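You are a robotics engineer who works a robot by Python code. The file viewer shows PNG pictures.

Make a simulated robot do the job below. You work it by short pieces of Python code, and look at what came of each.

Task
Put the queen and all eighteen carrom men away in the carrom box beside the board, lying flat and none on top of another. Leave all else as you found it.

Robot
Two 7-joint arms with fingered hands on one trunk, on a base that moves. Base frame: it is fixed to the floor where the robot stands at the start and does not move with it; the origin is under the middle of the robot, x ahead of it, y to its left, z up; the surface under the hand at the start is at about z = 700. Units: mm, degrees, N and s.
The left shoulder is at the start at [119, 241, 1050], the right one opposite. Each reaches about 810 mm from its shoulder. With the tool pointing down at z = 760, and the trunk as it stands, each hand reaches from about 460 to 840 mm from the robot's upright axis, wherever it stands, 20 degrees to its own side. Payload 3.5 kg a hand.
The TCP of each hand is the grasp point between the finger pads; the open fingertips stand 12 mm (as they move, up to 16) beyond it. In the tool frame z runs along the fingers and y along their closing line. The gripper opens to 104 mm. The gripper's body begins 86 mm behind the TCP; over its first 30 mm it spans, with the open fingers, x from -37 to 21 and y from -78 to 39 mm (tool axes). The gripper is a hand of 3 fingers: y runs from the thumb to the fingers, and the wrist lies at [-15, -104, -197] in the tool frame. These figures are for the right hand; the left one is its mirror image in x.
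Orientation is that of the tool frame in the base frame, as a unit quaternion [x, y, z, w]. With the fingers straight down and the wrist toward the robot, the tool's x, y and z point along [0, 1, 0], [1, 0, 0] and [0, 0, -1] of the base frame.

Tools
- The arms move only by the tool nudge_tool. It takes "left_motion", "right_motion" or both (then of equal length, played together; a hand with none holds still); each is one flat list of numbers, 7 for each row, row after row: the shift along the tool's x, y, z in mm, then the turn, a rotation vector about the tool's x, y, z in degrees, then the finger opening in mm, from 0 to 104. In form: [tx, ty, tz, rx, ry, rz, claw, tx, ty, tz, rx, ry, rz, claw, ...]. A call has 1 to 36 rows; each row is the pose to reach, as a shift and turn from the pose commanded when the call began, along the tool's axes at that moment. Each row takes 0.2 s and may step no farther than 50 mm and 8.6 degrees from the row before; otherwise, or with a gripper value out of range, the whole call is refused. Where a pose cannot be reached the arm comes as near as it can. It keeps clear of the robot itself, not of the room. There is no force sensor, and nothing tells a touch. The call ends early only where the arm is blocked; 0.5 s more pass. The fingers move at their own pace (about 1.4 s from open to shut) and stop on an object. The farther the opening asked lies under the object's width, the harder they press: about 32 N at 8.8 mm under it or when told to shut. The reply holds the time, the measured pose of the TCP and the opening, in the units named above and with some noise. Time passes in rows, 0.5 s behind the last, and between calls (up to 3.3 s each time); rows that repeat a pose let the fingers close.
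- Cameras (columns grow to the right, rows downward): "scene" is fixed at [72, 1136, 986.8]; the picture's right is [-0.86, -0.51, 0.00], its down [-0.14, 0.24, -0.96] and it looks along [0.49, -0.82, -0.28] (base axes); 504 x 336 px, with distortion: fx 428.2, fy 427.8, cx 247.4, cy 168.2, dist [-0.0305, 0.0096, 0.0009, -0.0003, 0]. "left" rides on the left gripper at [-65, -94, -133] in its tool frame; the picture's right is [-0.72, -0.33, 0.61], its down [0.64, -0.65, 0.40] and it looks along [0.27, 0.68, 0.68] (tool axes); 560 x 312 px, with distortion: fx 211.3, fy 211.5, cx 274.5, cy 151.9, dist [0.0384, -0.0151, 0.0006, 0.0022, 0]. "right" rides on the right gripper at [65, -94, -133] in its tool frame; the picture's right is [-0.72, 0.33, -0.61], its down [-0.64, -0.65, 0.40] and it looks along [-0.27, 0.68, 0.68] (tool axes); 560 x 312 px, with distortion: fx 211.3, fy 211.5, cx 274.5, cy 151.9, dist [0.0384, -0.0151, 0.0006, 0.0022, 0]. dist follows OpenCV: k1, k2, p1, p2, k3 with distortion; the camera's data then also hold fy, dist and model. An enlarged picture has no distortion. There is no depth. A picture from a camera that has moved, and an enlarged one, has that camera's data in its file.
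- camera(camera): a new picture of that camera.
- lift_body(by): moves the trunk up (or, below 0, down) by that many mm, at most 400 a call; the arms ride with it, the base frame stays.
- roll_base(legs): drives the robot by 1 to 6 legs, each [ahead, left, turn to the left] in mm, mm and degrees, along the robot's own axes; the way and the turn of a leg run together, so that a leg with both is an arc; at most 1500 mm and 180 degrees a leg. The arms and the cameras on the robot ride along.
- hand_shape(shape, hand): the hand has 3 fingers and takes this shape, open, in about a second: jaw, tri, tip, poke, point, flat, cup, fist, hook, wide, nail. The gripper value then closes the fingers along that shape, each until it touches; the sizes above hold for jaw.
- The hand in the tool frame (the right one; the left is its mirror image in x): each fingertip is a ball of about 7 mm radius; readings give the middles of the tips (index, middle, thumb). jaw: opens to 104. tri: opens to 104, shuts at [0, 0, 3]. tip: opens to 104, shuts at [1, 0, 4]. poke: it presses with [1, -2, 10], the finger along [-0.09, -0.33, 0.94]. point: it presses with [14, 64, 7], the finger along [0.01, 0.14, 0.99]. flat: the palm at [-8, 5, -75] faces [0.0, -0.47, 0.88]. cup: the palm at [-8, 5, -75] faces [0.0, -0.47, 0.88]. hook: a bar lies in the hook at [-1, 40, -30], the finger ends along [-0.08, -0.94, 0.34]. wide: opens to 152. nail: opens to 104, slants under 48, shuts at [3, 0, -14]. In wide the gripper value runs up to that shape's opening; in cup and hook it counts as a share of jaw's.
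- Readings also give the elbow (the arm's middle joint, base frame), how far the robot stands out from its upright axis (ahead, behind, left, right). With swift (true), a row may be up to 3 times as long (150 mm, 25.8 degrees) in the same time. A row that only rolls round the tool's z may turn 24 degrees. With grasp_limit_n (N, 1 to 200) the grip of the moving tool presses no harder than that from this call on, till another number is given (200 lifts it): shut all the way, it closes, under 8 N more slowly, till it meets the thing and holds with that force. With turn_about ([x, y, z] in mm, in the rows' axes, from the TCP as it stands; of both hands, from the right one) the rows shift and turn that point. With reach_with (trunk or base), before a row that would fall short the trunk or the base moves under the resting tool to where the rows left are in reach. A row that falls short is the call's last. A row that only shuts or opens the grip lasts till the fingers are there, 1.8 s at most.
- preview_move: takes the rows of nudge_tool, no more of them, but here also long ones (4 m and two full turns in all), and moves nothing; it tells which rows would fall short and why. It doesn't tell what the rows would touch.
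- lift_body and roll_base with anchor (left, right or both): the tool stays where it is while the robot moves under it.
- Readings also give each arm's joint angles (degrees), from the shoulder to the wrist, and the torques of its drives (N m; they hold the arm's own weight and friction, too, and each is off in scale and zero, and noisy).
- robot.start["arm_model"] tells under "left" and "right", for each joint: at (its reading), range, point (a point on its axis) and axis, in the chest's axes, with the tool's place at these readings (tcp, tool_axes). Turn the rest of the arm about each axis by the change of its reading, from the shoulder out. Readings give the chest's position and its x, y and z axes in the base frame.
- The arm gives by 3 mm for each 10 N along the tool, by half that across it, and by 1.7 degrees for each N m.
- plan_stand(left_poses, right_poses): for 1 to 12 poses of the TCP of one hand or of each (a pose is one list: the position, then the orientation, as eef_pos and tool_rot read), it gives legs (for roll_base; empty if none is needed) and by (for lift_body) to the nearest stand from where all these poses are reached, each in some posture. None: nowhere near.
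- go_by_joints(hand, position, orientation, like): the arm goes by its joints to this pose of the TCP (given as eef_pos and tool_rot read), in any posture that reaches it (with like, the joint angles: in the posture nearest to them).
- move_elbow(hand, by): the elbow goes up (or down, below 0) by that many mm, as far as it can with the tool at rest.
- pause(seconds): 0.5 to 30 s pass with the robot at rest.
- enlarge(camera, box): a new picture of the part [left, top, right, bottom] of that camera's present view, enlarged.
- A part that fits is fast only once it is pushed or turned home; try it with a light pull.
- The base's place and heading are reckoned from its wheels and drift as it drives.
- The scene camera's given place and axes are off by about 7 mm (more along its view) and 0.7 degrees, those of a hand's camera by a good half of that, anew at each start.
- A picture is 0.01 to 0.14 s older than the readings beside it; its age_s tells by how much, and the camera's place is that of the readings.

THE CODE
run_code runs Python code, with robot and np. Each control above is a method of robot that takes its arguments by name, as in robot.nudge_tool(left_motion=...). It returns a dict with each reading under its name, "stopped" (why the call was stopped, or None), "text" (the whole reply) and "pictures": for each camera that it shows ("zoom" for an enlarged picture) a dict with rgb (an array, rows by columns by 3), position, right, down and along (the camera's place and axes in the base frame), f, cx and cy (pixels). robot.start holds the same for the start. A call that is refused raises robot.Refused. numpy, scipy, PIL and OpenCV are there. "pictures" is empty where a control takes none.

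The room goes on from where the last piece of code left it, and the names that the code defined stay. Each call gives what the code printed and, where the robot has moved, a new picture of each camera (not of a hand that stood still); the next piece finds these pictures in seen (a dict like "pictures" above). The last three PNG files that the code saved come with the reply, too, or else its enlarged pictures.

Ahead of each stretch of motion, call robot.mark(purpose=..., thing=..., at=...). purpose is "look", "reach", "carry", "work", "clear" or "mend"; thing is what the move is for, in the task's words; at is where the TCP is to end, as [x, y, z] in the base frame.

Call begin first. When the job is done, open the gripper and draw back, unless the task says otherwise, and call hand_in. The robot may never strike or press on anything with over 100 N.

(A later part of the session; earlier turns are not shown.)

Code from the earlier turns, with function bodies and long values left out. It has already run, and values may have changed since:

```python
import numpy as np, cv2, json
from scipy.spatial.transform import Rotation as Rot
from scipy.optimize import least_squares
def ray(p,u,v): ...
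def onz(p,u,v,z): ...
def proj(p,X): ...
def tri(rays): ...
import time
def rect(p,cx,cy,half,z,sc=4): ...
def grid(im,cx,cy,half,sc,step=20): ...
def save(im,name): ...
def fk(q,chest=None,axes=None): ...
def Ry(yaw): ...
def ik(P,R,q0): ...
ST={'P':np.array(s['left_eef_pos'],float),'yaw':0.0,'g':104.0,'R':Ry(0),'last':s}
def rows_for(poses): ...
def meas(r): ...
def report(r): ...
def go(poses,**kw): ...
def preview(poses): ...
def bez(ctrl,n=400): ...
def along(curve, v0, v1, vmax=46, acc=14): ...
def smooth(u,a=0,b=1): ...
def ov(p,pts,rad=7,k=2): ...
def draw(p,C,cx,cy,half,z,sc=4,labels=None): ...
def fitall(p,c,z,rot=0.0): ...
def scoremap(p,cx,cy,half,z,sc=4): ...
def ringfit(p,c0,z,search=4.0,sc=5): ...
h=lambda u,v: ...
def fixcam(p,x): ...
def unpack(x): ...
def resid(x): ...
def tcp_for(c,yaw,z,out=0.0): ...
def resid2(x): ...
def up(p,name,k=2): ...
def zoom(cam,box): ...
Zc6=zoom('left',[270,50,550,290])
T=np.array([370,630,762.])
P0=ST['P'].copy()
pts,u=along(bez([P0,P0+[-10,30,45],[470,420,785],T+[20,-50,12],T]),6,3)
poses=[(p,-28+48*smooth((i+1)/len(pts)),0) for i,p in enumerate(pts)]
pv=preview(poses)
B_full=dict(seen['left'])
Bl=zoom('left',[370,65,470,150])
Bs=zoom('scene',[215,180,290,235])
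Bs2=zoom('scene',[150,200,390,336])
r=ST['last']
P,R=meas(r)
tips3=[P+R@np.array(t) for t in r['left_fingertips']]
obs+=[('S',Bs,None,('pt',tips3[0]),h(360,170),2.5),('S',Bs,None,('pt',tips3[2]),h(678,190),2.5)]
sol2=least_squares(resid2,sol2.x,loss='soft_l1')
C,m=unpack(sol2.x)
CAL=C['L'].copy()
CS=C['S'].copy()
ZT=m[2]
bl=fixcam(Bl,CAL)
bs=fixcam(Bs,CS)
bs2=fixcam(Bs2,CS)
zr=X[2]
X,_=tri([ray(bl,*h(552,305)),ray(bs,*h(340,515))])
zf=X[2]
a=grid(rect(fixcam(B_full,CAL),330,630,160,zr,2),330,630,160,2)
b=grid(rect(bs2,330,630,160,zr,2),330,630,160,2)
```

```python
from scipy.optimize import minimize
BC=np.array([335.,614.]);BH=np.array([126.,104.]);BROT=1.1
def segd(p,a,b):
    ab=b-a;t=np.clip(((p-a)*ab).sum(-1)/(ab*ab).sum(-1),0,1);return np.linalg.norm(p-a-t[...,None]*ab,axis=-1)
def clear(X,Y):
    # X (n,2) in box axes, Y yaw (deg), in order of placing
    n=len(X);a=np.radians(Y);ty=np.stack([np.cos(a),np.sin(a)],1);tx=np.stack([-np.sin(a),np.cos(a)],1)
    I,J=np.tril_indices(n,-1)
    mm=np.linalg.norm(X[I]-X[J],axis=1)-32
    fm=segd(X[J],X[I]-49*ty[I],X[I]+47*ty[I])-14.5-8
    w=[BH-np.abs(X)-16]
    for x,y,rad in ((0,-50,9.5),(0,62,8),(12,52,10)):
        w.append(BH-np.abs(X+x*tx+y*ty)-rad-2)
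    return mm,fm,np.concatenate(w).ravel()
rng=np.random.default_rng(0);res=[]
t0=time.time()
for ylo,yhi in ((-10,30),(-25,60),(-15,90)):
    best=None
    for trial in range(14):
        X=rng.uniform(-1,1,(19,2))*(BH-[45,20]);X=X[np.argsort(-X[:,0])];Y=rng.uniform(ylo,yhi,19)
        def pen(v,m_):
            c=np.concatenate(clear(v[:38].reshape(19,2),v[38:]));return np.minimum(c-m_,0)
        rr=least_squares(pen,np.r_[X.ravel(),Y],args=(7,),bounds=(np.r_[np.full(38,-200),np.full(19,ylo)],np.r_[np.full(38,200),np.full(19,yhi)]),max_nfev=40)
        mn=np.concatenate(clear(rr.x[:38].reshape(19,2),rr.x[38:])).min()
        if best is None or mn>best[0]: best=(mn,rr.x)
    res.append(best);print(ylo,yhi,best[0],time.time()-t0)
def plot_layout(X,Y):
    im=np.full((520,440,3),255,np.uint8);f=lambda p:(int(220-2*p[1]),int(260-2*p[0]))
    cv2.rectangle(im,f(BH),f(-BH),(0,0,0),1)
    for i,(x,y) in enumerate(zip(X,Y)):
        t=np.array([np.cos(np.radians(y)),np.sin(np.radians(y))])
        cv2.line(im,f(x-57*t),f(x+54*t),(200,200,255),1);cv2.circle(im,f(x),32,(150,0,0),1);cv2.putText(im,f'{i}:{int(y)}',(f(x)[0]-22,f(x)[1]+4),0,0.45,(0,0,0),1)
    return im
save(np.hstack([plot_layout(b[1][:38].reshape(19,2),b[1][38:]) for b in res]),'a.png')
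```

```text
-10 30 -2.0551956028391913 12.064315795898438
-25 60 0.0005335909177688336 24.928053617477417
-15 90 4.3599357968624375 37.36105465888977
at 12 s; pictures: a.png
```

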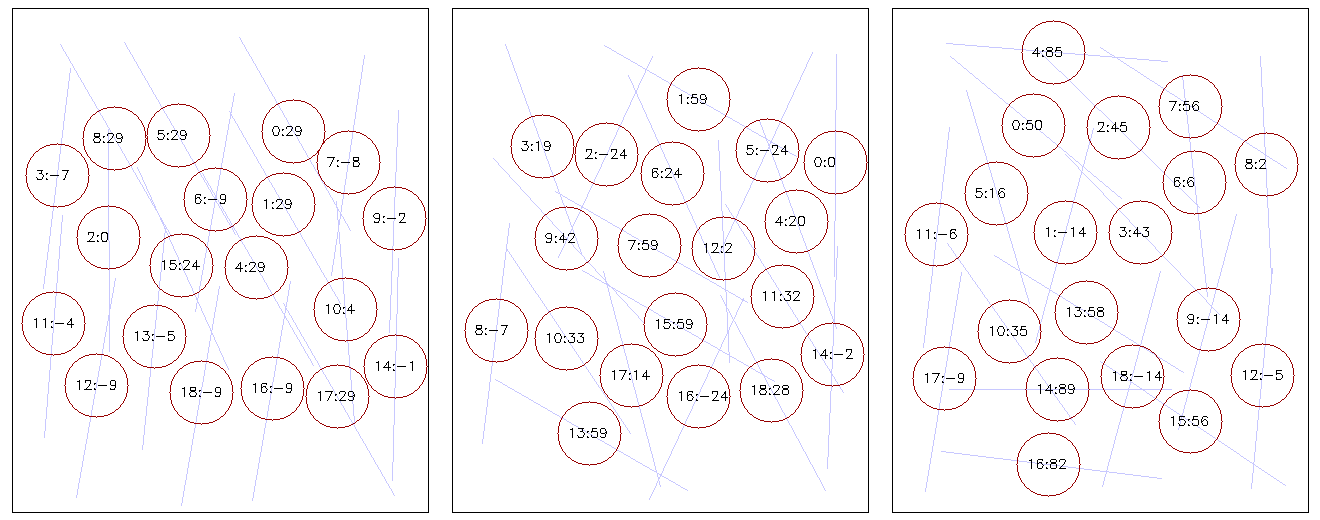

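```python
def clear(X,Y):
    n=len(X);a=np.radians(Y);ty=np.stack([np.cos(a),np.sin(a)],1);tx=np.stack([-np.sin(a),np.cos(a)],1)
    I,J=np.tril_indices(n,-1)
    mm=np.linalg.norm(X[I]-X[J],axis=1)-32
    fm=segd(X[J],X[I]-48*ty[I],X[I]+46*ty[I])-20.5
    w=[BH-np.abs(X)-16]
    for x,y,rad in ((0,-50,9.5),(0,62,8),(12,52,10)):
        w.append(BH-np.abs(X+x*tx+y*ty)-rad-2)
    return mm,fm,np.concatenate(w).ravel()
res=[]
for variant in range(3):
    X=[];Y=[]
    cnt=[(4,4,4,3),(3,4,4,4),(4,3,4,3)][variant]
    for li,x in enumerate((50,13,-24,-61)):
        ys=np.array([82,35,-12,-59]) if li%2==0 else np.array([59,12,-35,-82])
        if variant==2: ys=np.array([78,26,-26,-80]) if li%2==0 else np.array([52,0,-53])
        for y in ys[:cnt[li]]: X.append((x,y));Y.append(0)
    X+=[(100,28),(100,-42),(-102,28),(-102,-42)];Y+=[80]*4
    if variant==2: X+=[(-70,-80)];Y+=[0]
    X=np.array(X,float);Y=np.array(Y,float)
    def pen(v): 
        c=np.concatenate(clear(v[:38].reshape(19,2),v[38:]));return np.r_[np.minimum(c-7.5,0),0.01*(v[38:]-10)]
    rr=least_squares(pen,np.r_[X.ravel(),Y],bounds=(np.r_[np.full(38,-200),np.full(19,-25)],np.r_[np.full(38,200),np.full(19,90)]),max_nfev=150)
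    res.append(rr.x);print([c.min() for c in clear(rr.x[:38].reshape(19,2),rr.x[38:])])
save(np.hstack([plot_layout(b[:38].reshape(19,2),b[38:]) for b in res]),'a.png')
```

```text
[np.float64(5.663824237172513), np.float64(4.13506397869082), np.float64(4.800421313653175)]
[np.float64(4.783937988168802), np.float64(3.8846330468526276), np.float64(3.640893025753897)]
[np.float64(6.335524221445411), np.float64(5.880868789623776), np.float64(6.255726845308729)]
at 12 s; pictures: a.png
```

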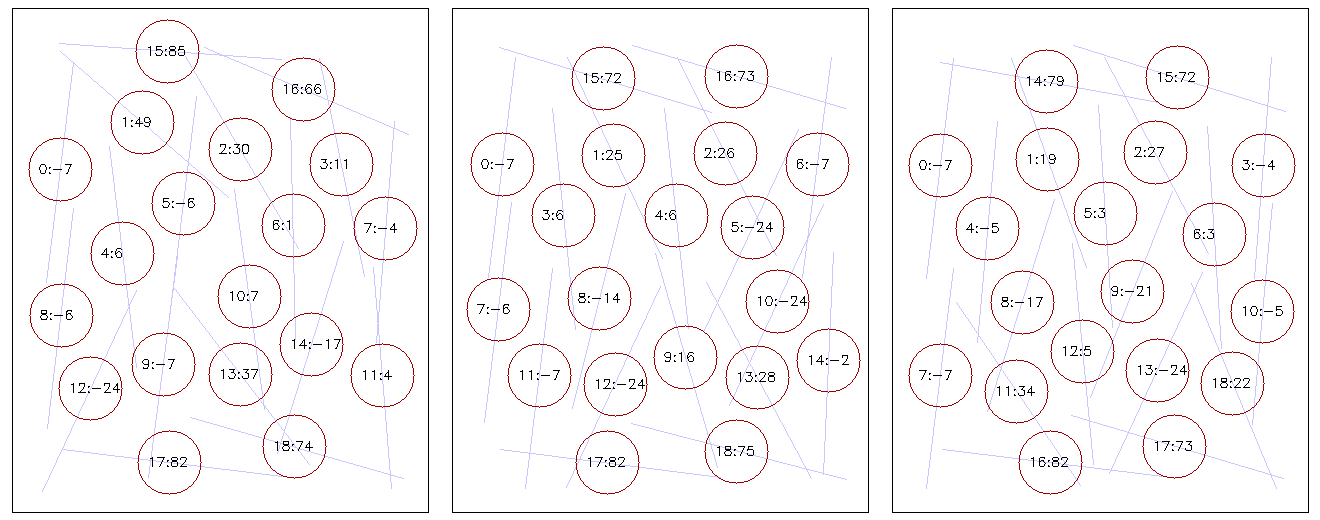

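```python
LX=res[2][:38].reshape(19,2).copy();LY=res[2][38:].copy()
order=[1,0]+list(range(2,19));LX=LX[order];LY=LY[order];print([c.min() for c in clear(LX,LY)])
RB=Rot.from_euler('z',BROT,degrees=True).as_matrix()[:2,:2]
b2w=lambda x:BC+RB@np.array(x);w2b=lambda x:RB.T@(np.array(x)[:2]-BC)
for x,y in zip(LX,LY): print(b2w(x),round(y+BROT),end='; ')
r=ST['last'];ft=np.array(r['left_fingertips']);mid=(ft[0]+ft[2])/2;mid[2]=0
yaw=20.0;c=b2w(LX[0]+[-4,-1])
T=np.r_[c,665.5]-Ry(yaw)@mid;P0=ST['P'].copy();print(T)
robot.mark(purpose='carry',thing='carrom man',at=[float(x) for x in T])
pts,u=along(bez([P0,np.r_[T[:2],735],T+[0,0,30],T]),4,1,acc=9);print(pts)
r=go([(p,yaw,0) for p in pts]+[(T,yaw,44)])
Bl=zoom('left',[220,125,360,250]);Bs=zoom('scene',[195,215,285,275]);up(Bl,'a.png');up(Bs,'b.png')
```

```text
[np.float64(6.335524221445411), np.float64(5.880868789623776), np.float64(6.255726845308729)]
[384.62 641.12] 21; [380.68 694.65] -6; [389.22 587.49] 29; [383.91 533.23] -3; [349.61 670.46] -4; [358.36 611.92] 5; [348.83 557.1 ] 5; [275.71 692.58] -6; [313.1  652.48] -16; [319.53 597.24] -21; [310.94 532.26] -4; [268.48 654.43] 35; [289.13 621.82] 6; [280.42 584.35] -24; [423.57 642.45] 81; [426.97 577.25] 74; [233.38 637.03] 84; [242.57 574.91] 75; [274.63 546.46] 24; [385.46 644.78 665.5 ]
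[[372.96 632.83 756.3 ]
 [377.71 637.37 743.95]
 [382.29 641.75 723.97]
 [384.8  644.14 699.57]
 [385.39 644.71 681.24]
 [385.46 644.78 669.88]
 [385.46 644.78 665.5 ]]
t 14.6 stop None cmd [385.46 644.78 665.5 ] 20.0 meas [386.  644.2 665.6] roterr [-0.12  0.23  0.2 ] open 43.8 tips [[-1.4, 29.7, -13.2], [8.9, -4.0, -48.8], [-0.9, -29.3, -14.9]] q [-12.0, 46.4, 40.3, 88.4, 57.9, -55.8, -9.3] elb [44.5, 472.2, 867.8]
at 15 s; pictures: scene, left, a.png, b.png
```

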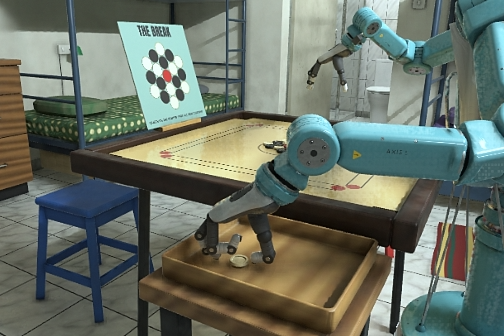

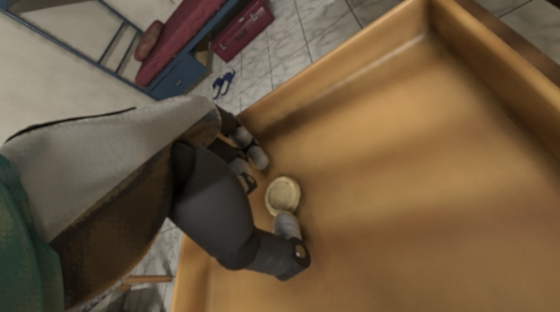

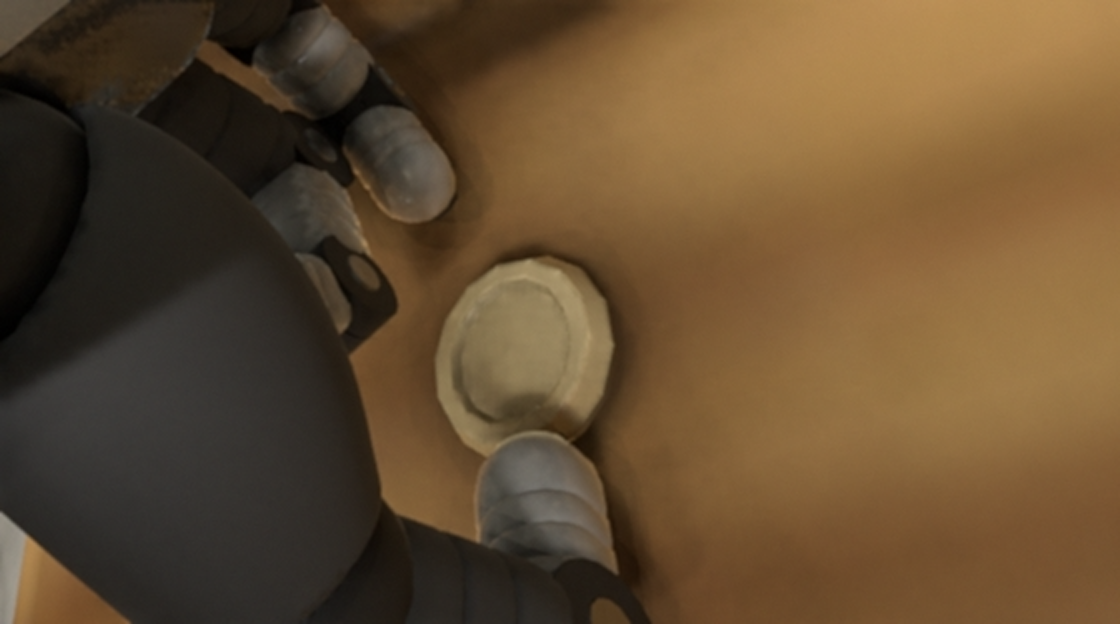

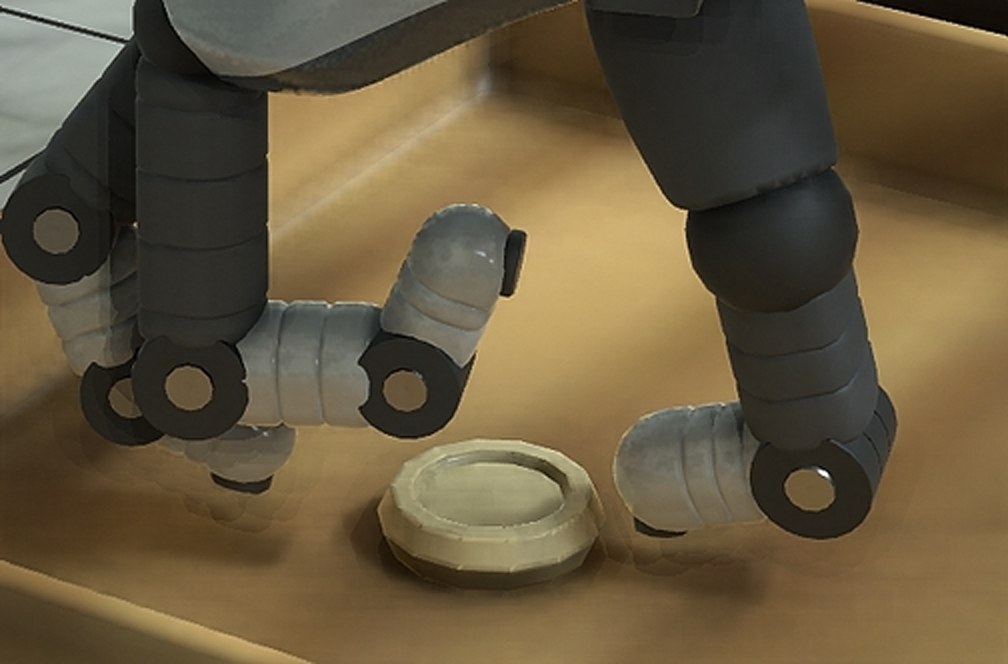

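```python
X,e=tri([ray(fixcam(Bl,CAL),*h(512,350)),ray(fixcam(Bs,CS),*h(496,488))]);print(X,e,'aim',c)
ZB=X[2];PLACED=[X[:2]]
from scipy.ndimage import maximum_filter
def findmen(p,cx,cy,half,z,n,thr=0.6,sc=4):
    M=scoremap(p,cx,cy,half,z,sc);out=[];M=M.copy();N=M.shape[0]
    ii,jj=np.mgrid[0:N,0:N];X=cx+half-(ii+.5)/sc;Y=cy+half-(jj+.5)/sc
    for k in range(n):
        a=np.unravel_index(M.argmax(),M.shape)
        if M[a]<thr: break
        out.append((X[a],Y[a],M[a]));M[np.hypot(X-X[a],Y-Y[a])<28]=-9
    return np.array(out)
pc=fixcam(Zc6,CAL);F=findmen(pc,578,60,110,ZT,18);print(F)
BOARD=F[:,:2].copy()
save(draw(pc,BOARD,578,60,100,ZT,4),'a.png')
```

```text
[380.52 639.51 673.79] [0.2, 0.2] aim [380.64 640.04]
[[547.12  63.88   1.58]
 [514.62  63.62   1.57]
 [548.88   8.62   1.54]
 [530.62  91.88   1.5 ]
 [543.62 121.12   1.49]
 [594.62  93.62   1.42]
 [579.88  65.12   1.35]
 [532.12  35.88   1.33]
 [561.12  90.38   1.32]
 [596.38  37.88   1.3 ]
 [572.62 118.38   1.26]
 [611.88  63.88   1.2 ]
 [629.88  38.62   1.18]
 [564.88  36.62   1.18]
 [643.88  66.88   1.16]
 [622.88  91.88   1.15]
 [613.62  10.38   1.15]
 [580.38  12.12   1.11]]
at 15 s; pictures: a.png
```

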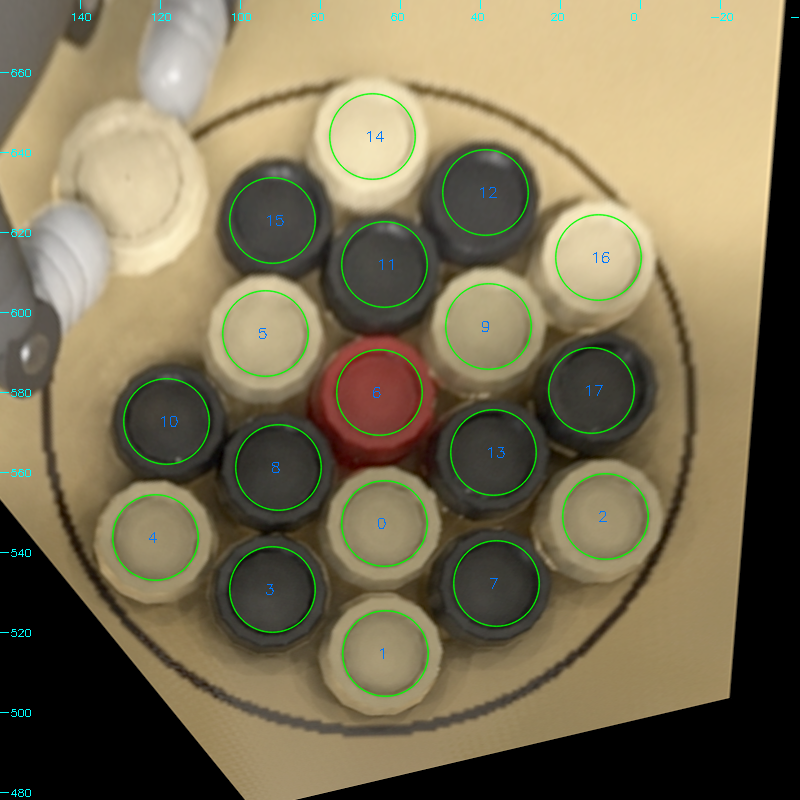

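```python
Zs7=zoom('scene',[256,126,322,170]);up(Zs7,'a.png')
Zr7=zoom('right',[0,15,130,165]);up(Zr7,'b.png')
up(Zc6,'c.png')
```

```text
at 15 s; pictures: a.png, b.png, c.png
```

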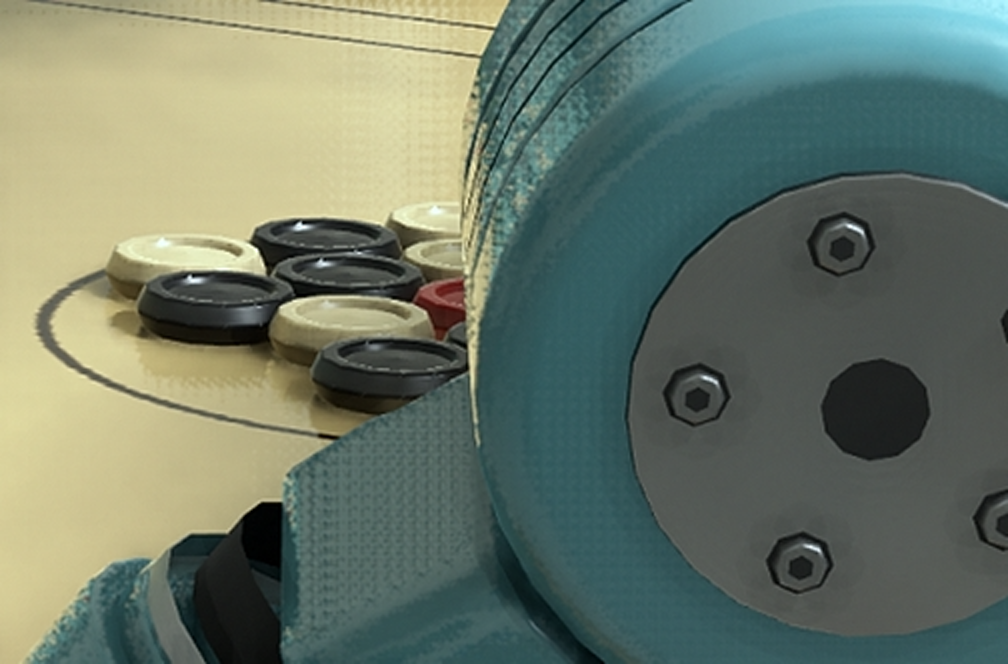

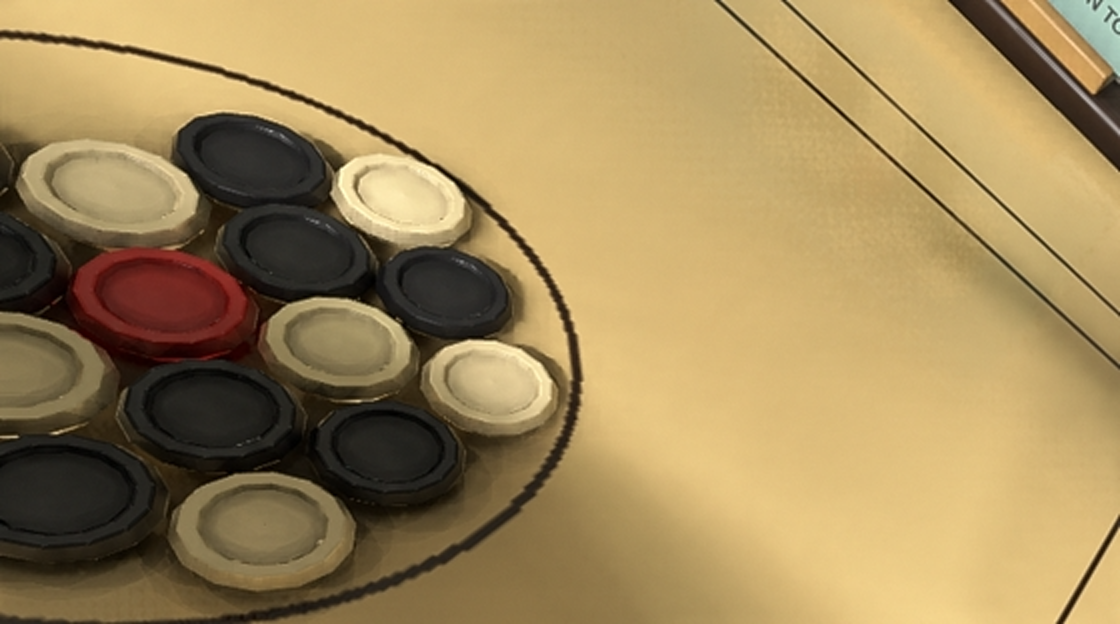

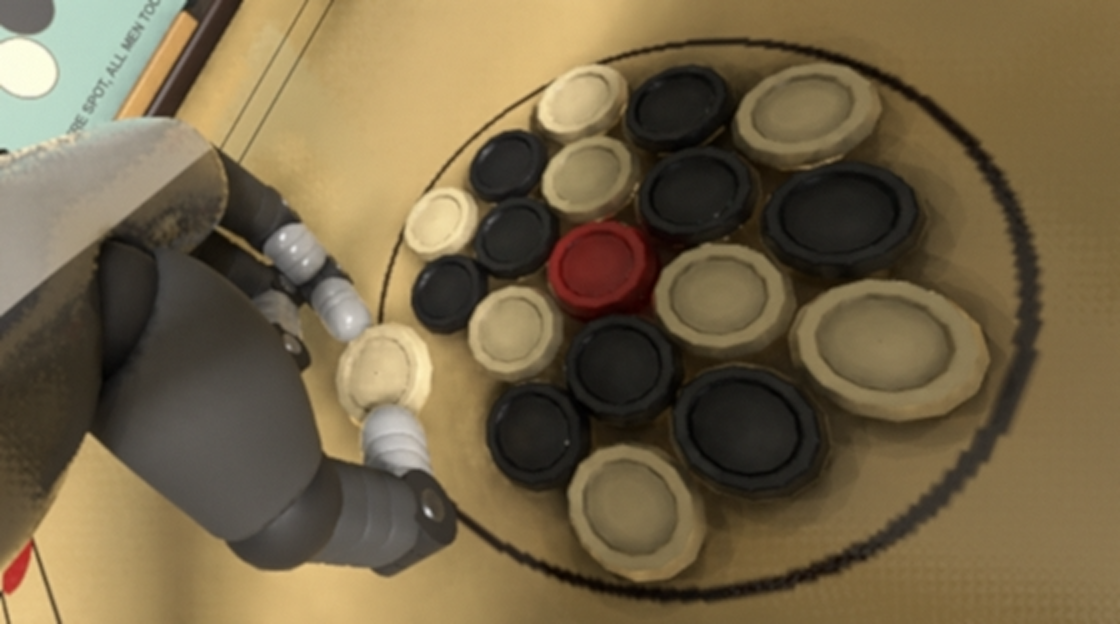

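```python
YAWS=np.arange(-62,33,2.0)
def pair_clear(B):
    # clearance[i,yaw,j] of both fingers round man i to man j
    a=np.radians(YAWS);ty=np.stack([np.cos(a),np.sin(a)],1);tx=np.stack([-np.sin(a),np.cos(a)],1)
    D=B[None,:,:]-B[:,None,:]
    al=np.einsum('ijk,yk->iyj',D,ty);la=np.einsum('ijk,yk->iyj',D,tx)
    aa=np.abs(al);d=np.hypot(aa-np.clip(aa,20.7,49),la)-20.7
    for i in range(len(B)): d[i,:,i]=99;la[i,:,i]=0
    return d,al,la
def options(B,alive,PC):
    d,al,la=PC;out=[]
    for i in alive:
        oth=[j for j in alive if j!=i]
        if not oth: out.append((i,0.0,30,0,0));continue
        c=d[i][:,oth].min(1)
        # a slide-in needs one free side
        side=np.zeros(len(YAWS));ok=c>=2.5
        for sg in (1,-1):
            L=sg*la[i][:,oth];A=np.abs(al[i][:,oth])
            free=(np.hypot(A-np.clip(A,27,49),L-np.clip(L,0,99)*0-12)-20.7).min(1)>2.5
            behind=((L<-8)|(d[i][:,oth]>2.5)).all(1)
            mk=free&behind&(c<2.5)&(side==0);side[mk]=sg;ok|=mk
        cost=np.where(ok,np.maximum(0,6-c)**1.5*0.3+(c<2.5)*3+np.abs(YAWS+5)*0.012+np.maximum(0,YAWS-20)*0.05,1e3)
        k=cost.argmin()
        if cost[k]<1e3: out.append((i,YAWS[k],c[k],side[k],cost[k]))
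    return out
def plan(B,width=150):
    PC=pair_clear(B);beam=[(0,tuple(range(len(B))),[])]
    for step in range(len(B)):
        nx={}
        for cst,alive,seq in beam:
            for o in options(B,alive,PC):
                a2=tuple(j for j in alive if j!=o[0]);c2=cst+o[4]*(1+0.01*(len(B)-step))-0.0005*B[o[0],1]*(len(B)-step)
                if a2 not in nx or nx[a2][0]>c2: nx[a2]=(c2,a2,seq+[o])
        beam=sorted(nx.values(),key=lambda t:t[0])[:width]
    return beam[0][2]
t0=time.time();SEQ=plan(BOARD)
for o in SEQ: print(o[0],BOARD[o[0]],'yaw',o[1],'clear',round(o[2],1),'side',o[3])
print(time.time()-t0)
```

```text
4 [543.62 121.12] yaw 32.0 clear -3.0 side 1.0
10 [572.62 118.38] yaw 2.0 clear 4.3 side 0.0
15 [622.88  91.88] yaw -28.0 clear -9.0 side 1.0
14 [643.88  66.88] yaw -58.0 clear 6.5 side 0.0
5 [594.62  93.62] yaw -28.0 clear -2.5 side 1.0
3 [530.62  91.88] yaw 30.0 clear -4.2 side 1.0
8 [561.12  90.38] yaw 0.0 clear 4.6 side 0.0
1 [514.62  63.62] yaw 32.0 clear -3.7 side 1.0
2 [548.88   8.62] yaw -26.0 clear -3.7 side -1.0
7 [532.12  35.88] yaw -56.0 clear 6.0 side 0.0
0 [547.12  63.88] yaw 32.0 clear -4.4 side 1.0
6 [579.88  65.12] yaw 30.0 clear -3.6 side 1.0
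11 [611.88  63.88] yaw 2.0 clear 4.9 side 0.0
12 [629.88  38.62] yaw -52.0 clear 6.2 side 0.0
16 [613.62  10.38] yaw 32.0 clear -1.6 side -1.0
9 [596.38  37.88] yaw -56.0 clear 6.4 side 0.0
13 [564.88  36.62] yaw 6.0 clear 6.4 side 0.0
17 [580.38  12.12] yaw 0.0 clear 30 side 0
1.1166057586669922
at 15 s; pictures: none, as the robot has not moved
```

```python
def arc(P0,P1,zc,up0,dn1,f0=130,f1=130):
    P0=np.array(P0,float);P1=np.array(P1,float);d=np.r_[(P1-P0)[:2],0];d/=np.linalg.norm(d)
    c0=np.r_[P0[:2],zc];c1=np.r_[P1[:2],zc];a=P0+[0,0,up0];b=P1+[0,0,dn1]
    cv=np.vstack([bez([P0,a],20),bez([a,c0,c0+f0*d],150)[1:],bez([c0+f0*d,c1-f1*d],200)[1:],bez([c1-f1*d,c1,b],150)[1:],bez([b,P1],20)[1:]])
    return cv
def turn_profile(pts,y0,y1,free):
    idx=np.where(free)[0];n=len(idx);w=np.zeros(len(pts))
    k=np.arange(n);w[idx]=np.minimum(1,np.minimum(k+1,n-k)/3.0)
    return y0+(y1-y0)*np.cumsum(w)/w.sum()
def transit(T,yaw,g,up0,dn1,v0,v1,zc=757):
    for vmax in (46,42,38,34,30):
        pts,u=along(arc(ST['P'],T,zc,up0,dn1),v0,v1,vmax=vmax,acc=11)
        prev=np.vstack([ST['P'],pts[:-1]])
        free=(np.minimum(pts[:,2],prev[:,2])>np.where(pts[:,1]>400,697,708))
        if T[1]<400: free[-1]=False
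        ys=turn_profile(pts,ST['yaw'],yaw,free)
        if np.abs(np.diff(np.r_[ST['yaw'],ys])).max()<8.4: break
    return [(p,y,g) for p,y in zip(pts,ys)]
HP=np.array([[0,-58,-6],[0,-30,-5],[0,30,-5],[0,54,-8],[0,66,-25],[9,-58,-8],[-9,-58,-8],[21,45,-22],[21,10,-22],[16,-6,-3],[-16,-6,-3],[0,75,-35]],float)
def safe(poses):
    # least gap of the low hand points to the board frame and the box walls along the path
    seq=[(ST['P'],ST['yaw'],0)]+list(poses);worst=99
    for (p0,y0,_),(p1,y1,_) in zip(seq,seq[1:]):
        for t in np.linspace(0,1,6):
            Q=(p0+(np.array(p1)-p0)*t)+HP@Ry(y0+(y1-y0)*t).T
            gf=np.hypot(np.maximum(0,np.abs(Q[:,1]-457)-28),np.maximum(0,Q[:,2]-722))
            q=np.abs((Q[:,:2]-BC)@RB)-(BH+2);lat_=np.where((q<0).all(1),-q.max(1),np.linalg.norm(np.maximum(q,0),axis=1))
            gb=np.hypot(np.maximum(0,lat_-2),np.maximum(0,Q[:,2]-696))
            worst=min(worst,gf.min(),gb.min())
    return worst
GO=42.0;ZH=716.0;ZG=694.8
def approach(o,thing='carrom man'):
    global CUR
    i,yaw,cl,side,_=o;CUR={'c':BOARD[i].copy(),'yaw':float(yaw),'side':side,'i':i}
    T=tcp_for(BOARD[i],yaw,ZH,10*side)
    poses=transit(T,yaw,GO,14,2,5,1.5)
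    poses=[(p,y,ST['g'] if k<3 else g) for k,(p,y,g) in enumerate(poses)]
    gap=safe(poses);pv=robot.preview_move(left_motion=rows_for(poses));print(len(poses),'rows, gap',round(gap,1),pv['text'].split('\n')[0])
    assert gap>3 and 'every row is in reach' in pv['text'],pv['text']
    robot.mark(purpose='reach',thing=thing,at=[float(x) for x in tcp_for(BOARD[i],yaw,ZG)])
    r=go(poses);assert r['stopped'] is None
    return r
def look_board(name='a.png',show=True):
    # refit the pieces left on the board in the left camera's present view
    global BOARD
    full=fixcam(robot.camera(camera='left')['pictures']['left'],CAL);uv=proj(full,np.c_[BOARD,np.full(len(BOARD),ZT)])
    box=[max(0,uv[:,0].min()-45),max(0,uv[:,1].min()-35),min(560,uv[:,0].max()+55),min(312,uv[:,1].max()+40)]
    pc=fixcam(zoom('left',[int(b) for b in box]),CAL);out=[]
    for k,c in enumerate(BOARD):
        cc,sc_=ringfit(pc,c,ZT,8);out.append((*(cc-c),sc_))
    out=np.array(out);return pc,out
r=approach(SEQ[0])
pc,out=look_board();print(np.round(out,1).tolist())
save(draw(pc,BOARD+out[:,:2],578,65,100,ZT,4),'a.png')
```

```text
17 rows, gap 6.0 every row is in reach
t 18.5 stop None cmd [538.04 131.2  716.  ] 32.0 meas [537.3 131.9 715.5] roterr [-0.1   0.06  0.1 ] open 41.9 tips [[-0.6, 27.1, -12.5], [9.3, -2.8, -46.8], [-0.9, -29.3, -15.6]] q [44.1, 12.2, -43.0, 109.8, -8.1, -110.8, 68.0] elb [279.6, 285.3, 796.6]
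[[-0.5, -0.7, 1.6], [-0.1, -0.5, 1.6], [-0.3, -1.1, 1.5], [-1.5, -1.7, 1.2], [-0.3, -0.9, 1.4], [-0.5, -0.5, 1.5], [-0.7, -0.5, 1.4], [-0.5, -0.7, 1.5], [0.1, -0.5, 1.2], [-0.3, -0.7, 1.5], [0.9, -1.3, 1.2], [-0.5, -0.5, 1.1], [-0.5, -0.5, 1.1], [-0.5, -0.5, 1.4], [0.3, -0.3, 1.4], [2.3, -1.9, 1.2], [-0.5, -0.9, 1.2], [0.7, -3.7, 1.2]]
at 18 s; pictures: scene, left, a.png
```

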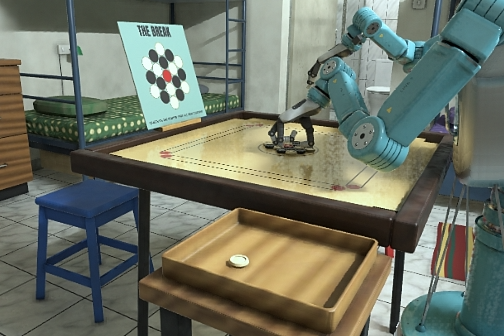

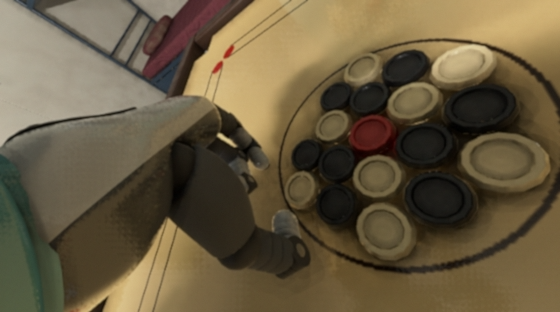

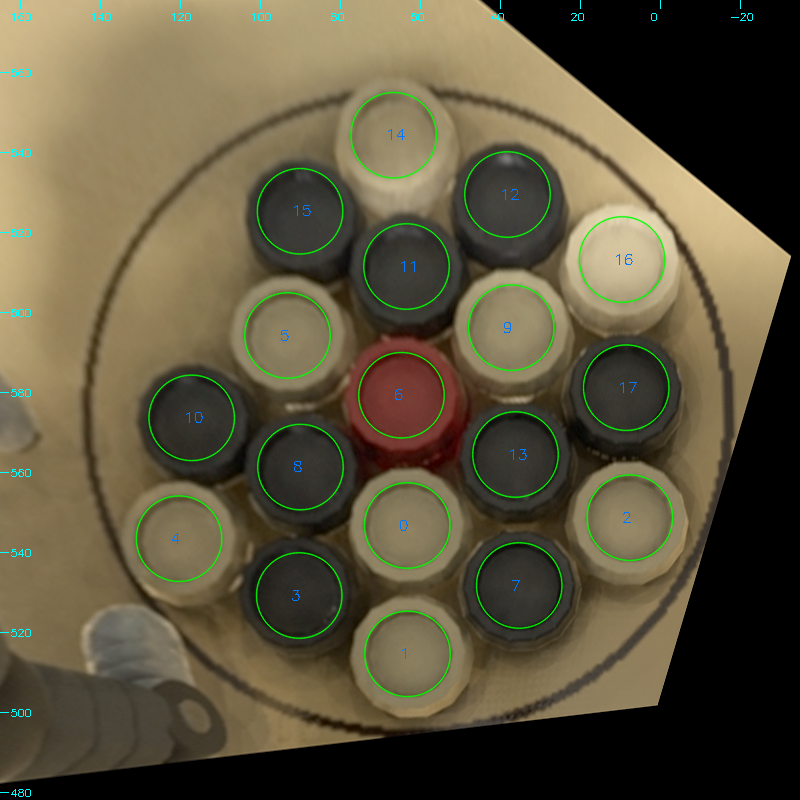

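```python
def accept(out,thr=0.85):
    global BOARD
    ok=out[:,2]>thr;BOARD=BOARD+out[:,:2]*ok[:,None]
def grasp():
    i=CUR['i'];yaw=CUR['yaw'];side=CUR['side'];c=BOARD[i];P0=ST['P'].copy()
    T=tcp_for(c,yaw,ZG);A=tcp_for(c,yaw,ZG,10*side)
    poses=[(np.r_[(P0+(A-P0)*a)[:2],z],yaw,GO) for a,z in ((.6,711),(1,703),(1,697.5 if side else 697))]
    if side: poses+=[(np.r_[(A+(T-A)*a)[:2],z],yaw,GO) for a,z in ((.3,695.7),(.72,695.2))]
    poses+=[(T,yaw,GO),(T,yaw,0)]
    r=go(poses,grasp_limit_n=5)
    P,R=meas(r);ft=np.array(r['left_fingertips']);mid=(ft[0]+ft[2])/2
    z=zoom('left',[220,110,400,260]);pc=fixcam(z,CAL)
    cc,sc_=ringfit(pc,(P+R@mid)[:2],ZT,7);rel=R.T@(np.r_[cc,ZT]-P)
    print('tip gap',round(np.linalg.norm(ft[0]-ft[2]),1),'mid',mid,'man in tool',rel,round(sc_,2))
    CUR['rel']=rel;up(z,'b.png');return r
accept(out);r=grasp()
pc,out=look_board();print(np.round(out,1).tolist())
save(draw(pc,BOARD+out[:,:2],578,65,100,ZT,4),'a.png')
```

```text
t 21.5 stop None cmd [543.04 121.82 694.8 ] 32.0 meas [540.7 121.4 694.4] roterr [-0.1   0.06  0.1 ] open 23.6 tips [[-1.5, 18.8, -13.3], [9.7, -3.8, -51.6], [-1.7, -22.0, -14.8]] q [43.2, 10.9, -44.2, 105.8, -9.6, -107.2, 69.5] elb [275.2, 278.2, 791.6]
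tip gap 40.8 mid [ -1.6   -1.6  -14.05] man in tool [ -0.28   1.   -15.01] 1.1
[[1.3, -0.7, 1.5], [-0.1, 1.3, 1.6], [0.3, 0.7, 1.5], [3.5, -0.7, 1.1], [-1.5, 1.5, 1.0], [1.9, 1.1, 1.4], [2.1, -0.9, 1.3], [-0.7, 0.9, 1.5], [2.5, -0.5, 1.2], [1.1, 1.1, 1.5], [2.7, 0.1, 1.1], [1.9, 1.3, 1.1], [1.1, 0.9, 1.2], [0.5, 1.1, 1.3], [1.7, 1.7, 1.0], [1.5, 1.9, 1.1], [1.1, 0.9, 1.2], [0.9, 0.7, 1.3]]
at 21 s; pictures: scene, left, b.png, a.png
```

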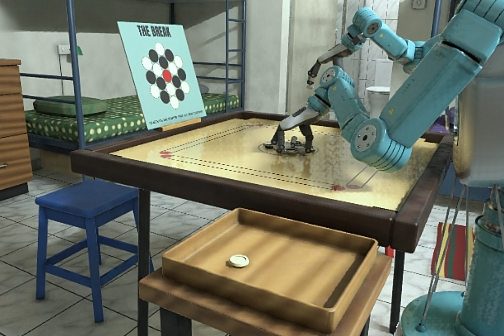

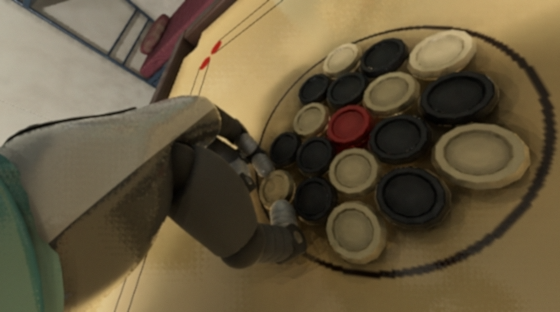

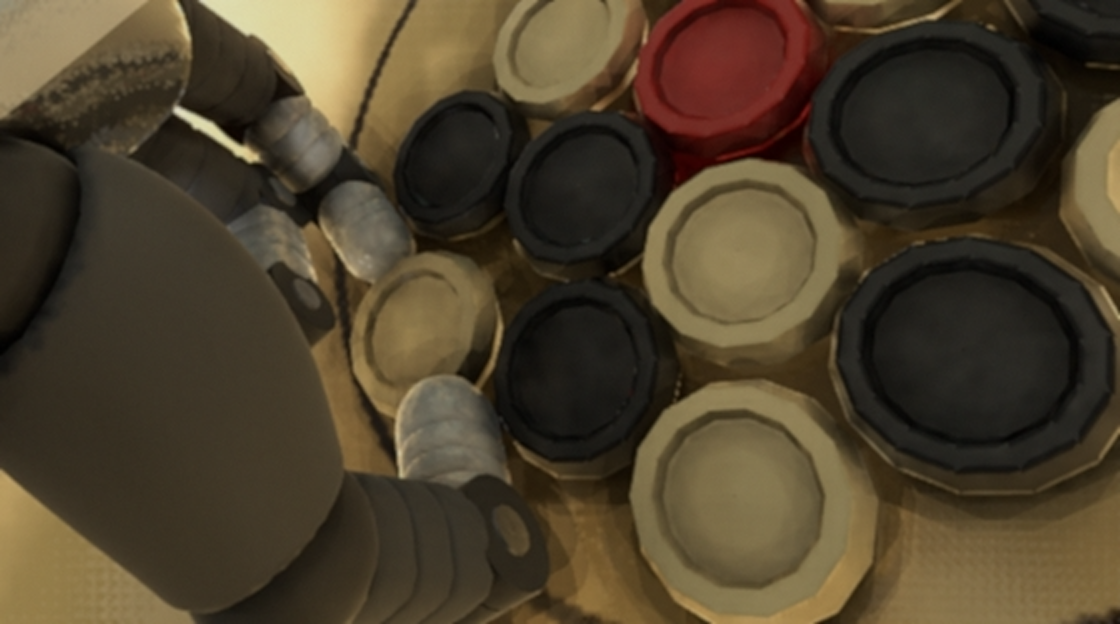

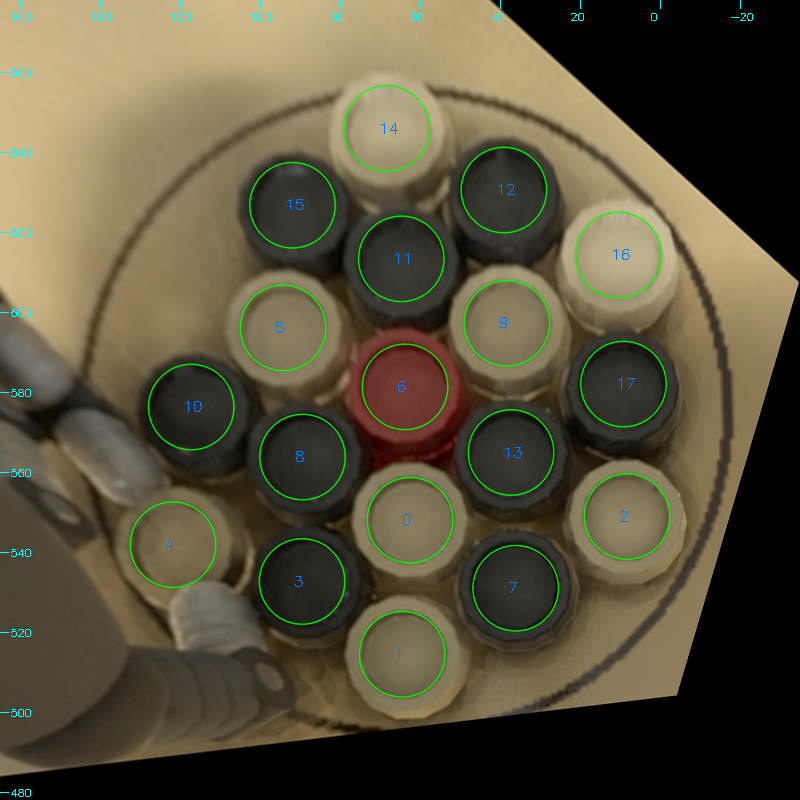

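```python
up(zoom('scene',[280,134,322,162]),'a.png');up(zoom('left',[240,150,330,230]),'b.png')
```

```text
at 21 s; pictures: a.png, b.png
```

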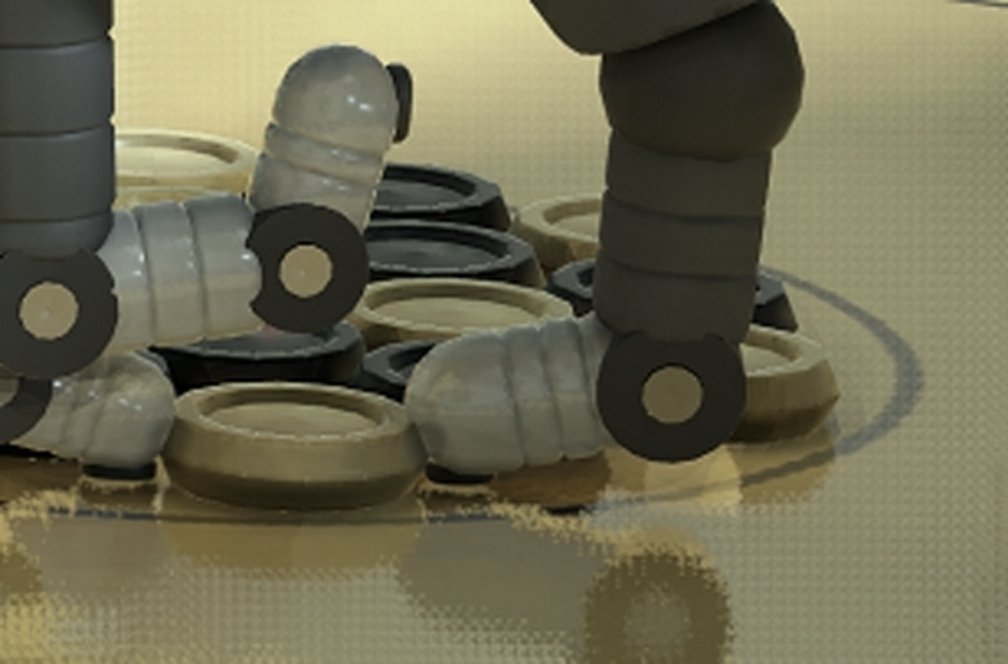

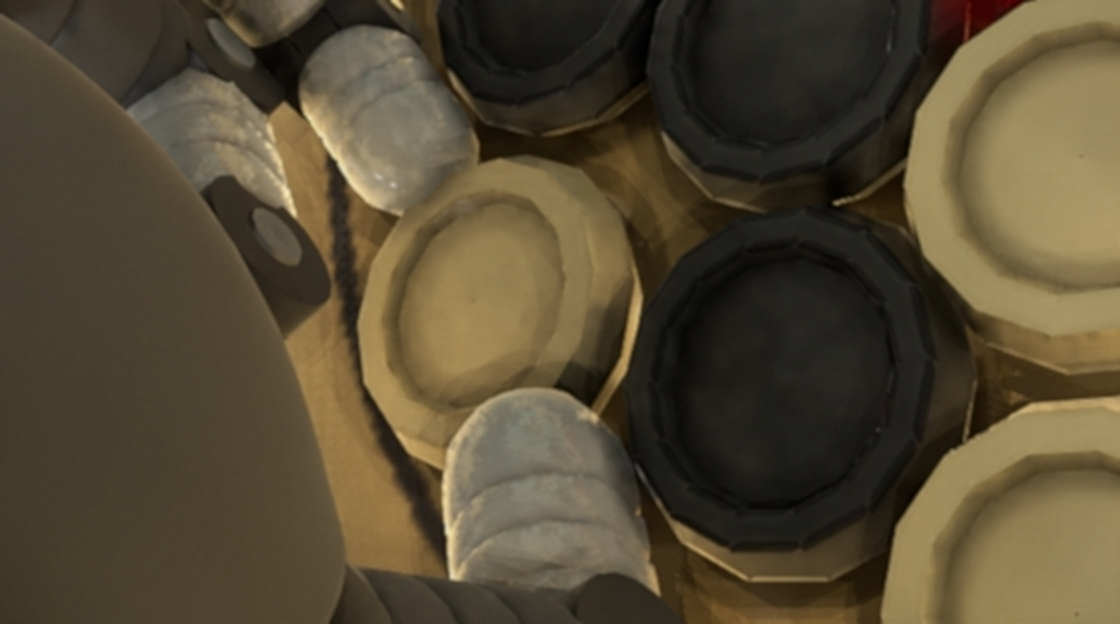

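```python
REM=list(range(1,19));ZP=663.5
def choose_slot(yaw_now):
    global REM
    Pb=np.array([w2b(p) for p in PLACED]);n0=len(Pb)
    def cl(X,Y):
        XX=np.vstack([Pb,X]);YY=np.r_[np.zeros(n0),Y];mm,fm,w=clear(XX,YY);n=len(XX)
        I,J=np.tril_indices(n,-1);k=I>=n0
        return np.r_[mm[k],fm[k],w.reshape(4,n,2)[:,n0:].ravel()]
    n=len(REM);X0=LX[REM].copy();Y0=LY[REM].copy()
    f=lambda v:np.r_[np.minimum(cl(v[:2*n].reshape(n,2),v[2*n:])-7,0),0.05*(v[:2*n]-X0.ravel()),0.04*(v[2*n:]-Y0)]
    v=least_squares(f,np.r_[X0.ravel(),Y0],bounds=(np.r_[np.full(2*n,-200),np.full(n,-26)],np.r_[np.full(2*n,200),np.full(n,90)]),max_nfev=30).x
    LX[REM]=v[:2*n].reshape(n,2);LY[REM]=v[2*n:];base=cl(LX[REM],LY[REM]).min()
    cand=[]
    for k in REM:
        o=[k]+[j for j in REM if j!=k]
        if cl(LX[o],LY[o]).min()>=base-0.3: cand.append((abs(LY[k]-yaw_now)-(45 if LY[k]>60 and yaw_now>10 else 0)+1.5*REM.index(k),k))
    k=min(cand)[1];print('slot',k,b2w(LX[k]),round(LY[k]+BROT,1),'margin',round(base,1),'free',[c[1] for c in cand]);return k
def carry(thing='carrom man'):
    global BOARD
    k=choose_slot(ST['yaw']);yaw=float(LY[k]+BROT);c=b2w(LX[k])
    ft=np.array(ST['last']['left_fingertips']);mid=(ft[0]+ft[2])/2
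    T=np.r_[c,ZP]-Ry(yaw)@np.array([mid[0],0.6*mid[1],0])
    poses=transit(T,yaw,0,14,16,2.5,1.0)+[(T,yaw,GO)]
    gap=safe(poses);pv=robot.preview_move(left_motion=rows_for(poses));print(len(poses),'rows, gap',round(gap,1),pv['text'].split('\n')[0],[round(p[0][2]) for p in poses])
    assert gap>3 and 'every row is in reach' in pv['text'],pv['text']
    robot.mark(purpose='carry',thing=thing,at=[float(x) for x in T])
    r=go(poses);REM.remove(k);BOARD=np.delete(BOARD,CUR['i'],0)
    z=zoom('left',[200,100,440,290]);pc=fixcam(z,CAL);cc,sc_=ringfit(pc,c,ZB,10);PLACED.append(cc)
    print('placed',cc,'off',cc-c,round(sc_,2),'n',len(PLACED));up(z,'b.png');return r
accept(out);r=carry()
```

```text
slot 2 [387.89 586.65] 29.0 margin 6.0 free [1, 2, 3, 4, 5, 7, 14]
18 rows, gap 7.7 every row is in reach [702, 720, 740, 752, 756, 757, 757, 757, 757, 757, 757, 753, 738, 712, 686, 670, 664, 664]
t 26.1 stop None cmd [387.95 588.51 663.5 ] 28.97263150356099 meas [386.5 588.1 663.5] roterr [ 0.16  0.04 -0.15] open 42.1 tips [[-1.5, 28.6, -14.2], [8.4, -3.3, -49.2], [-1.3, -30.0, -13.9]] q [-5.8, 32.0, 41.7, 104.5, 36.9, -67.2, 3.6] elb [46.7, 417.3, 815.9]
placed [386.79 586.15] off [-1.1 -0.5] 1.18 n 2
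at 26 s; pictures: scene, left, b.png
```

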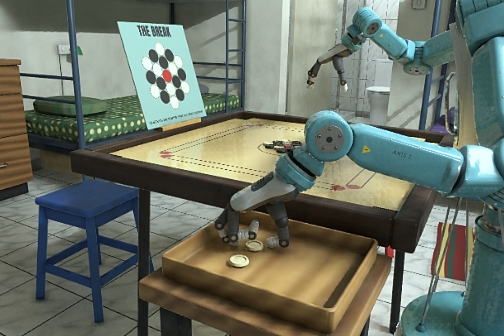

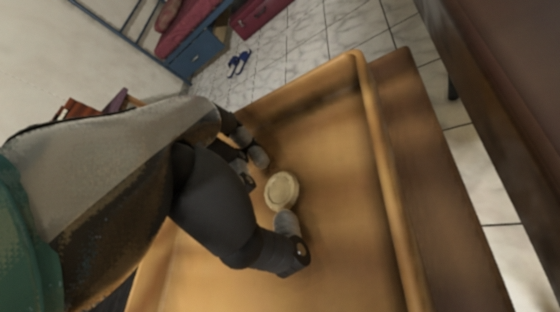

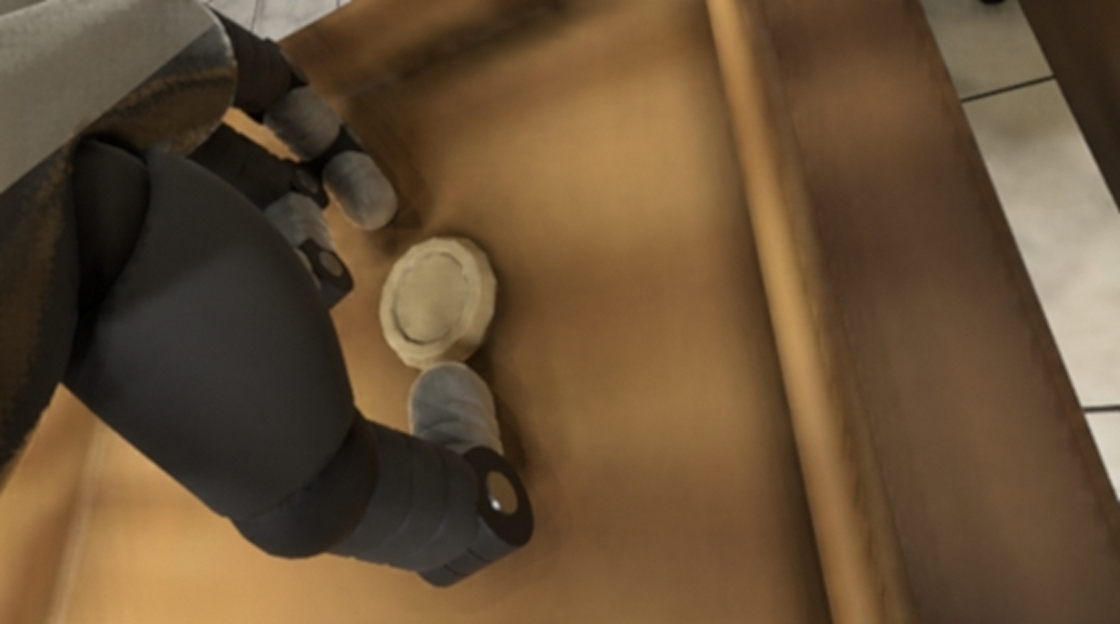

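```python
def pick(thing='carrom man'):
    global SEQ
    SEQ=plan(BOARD);o=SEQ[0];print('next',BOARD[o[0]],o[1:4],'hard left',sum(q[3]!=0 for q in SEQ))
    if np.linalg.norm(BOARD[o[0]]-QUEEN)<12 and QUEEN_ON: thing='queen'
    approach(o,thing);CUR['thing']=thing
    pc,out=look_board();i=CUR['i'];print('hover fit',np.round(out[i],1),'max shift',np.abs(out[out[:,2]>.85,:2]).max().round(1))
    assert out[i,2]>0.8 and np.abs(out[i,:2]).max()<4.5,'look first'
    accept(out);grasp();after()
def after():
    global QUEEN
    qi=np.linalg.norm(BOARD-QUEEN,axis=1).argmin()
    pc,out=look_board();print(np.round(out,1).tolist());accept(out)
    if QUEEN_ON: QUEEN=BOARD[qi].copy()
    save(draw(pc,BOARD,578,60,105,ZT,3),'a.png')
QUEEN=np.array([581.,64.]);QUEEN_ON=True
pick()
```

```text
next [576.23 117.18] (np.float64(4.0), np.float64(3.708748741373931), np.float64(0.0)) hard left 8
17 rows, gap 7.7 every row is in reach
t 29.8 stop None cmd [576.72 118.71 716.  ] 4.0 meas [575.5 118.1 717.4] roterr [0.07 0.41 0.13] open 42.1 tips [[-1.5, 28.6, -14.2], [9.0, -4.0, -47.8], [-1.3, -30.0, -13.9]] q [43.8, 12.6, -34.8, 106.2, 3.1, -93.1, 39.6] elb [275.9, 290.5, 796.1]
hover fit [-1.1 -3.1  1. ] max shift 3.7
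t 32.1 stop None cmd [575.62 115.61 694.8 ] 4.0 meas [574.8 115.6 694.5] roterr [0.07 0.41 0.13] open 25.6 tips [[-1.7, 18.4, -13.6], [8.2, -3.9, -48.6], [-1.6, -23.7, -14.5]] q [42.0, 12.4, -35.6, 104.0, 1.6, -89.4, 40.4] elb [270.4, 287.0, 791.8]
tip gap 42.1 mid [ -1.65  -2.65 -14.05] man in tool [  0.59  -1.79 -14.89] 0.99
[[-0.1, -0.7, 1.5], [0.1, -0.1, 1.6], [0.5, -0.3, 1.5], [-1.1, -0.7, 1.1], [0.3, -0.9, 1.1], [1.1, -0.3, 1.2], [-0.1, -0.3, 1.5], [1.5, 0.5, 1.1], [0.9, -0.1, 1.4], [-1.9, 2.1, 0.9], [0.5, 0.1, 1.0], [0.7, -0.1, 1.2], [0.5, -0.3, 1.3], [1.1, -0.3, 1.0], [0.9, 0.7, 1.1], [0.7, -0.3, 1.2], [0.9, -0.1, 1.2]]
at 32 s; pictures: scene, left, b.png, a.png
```

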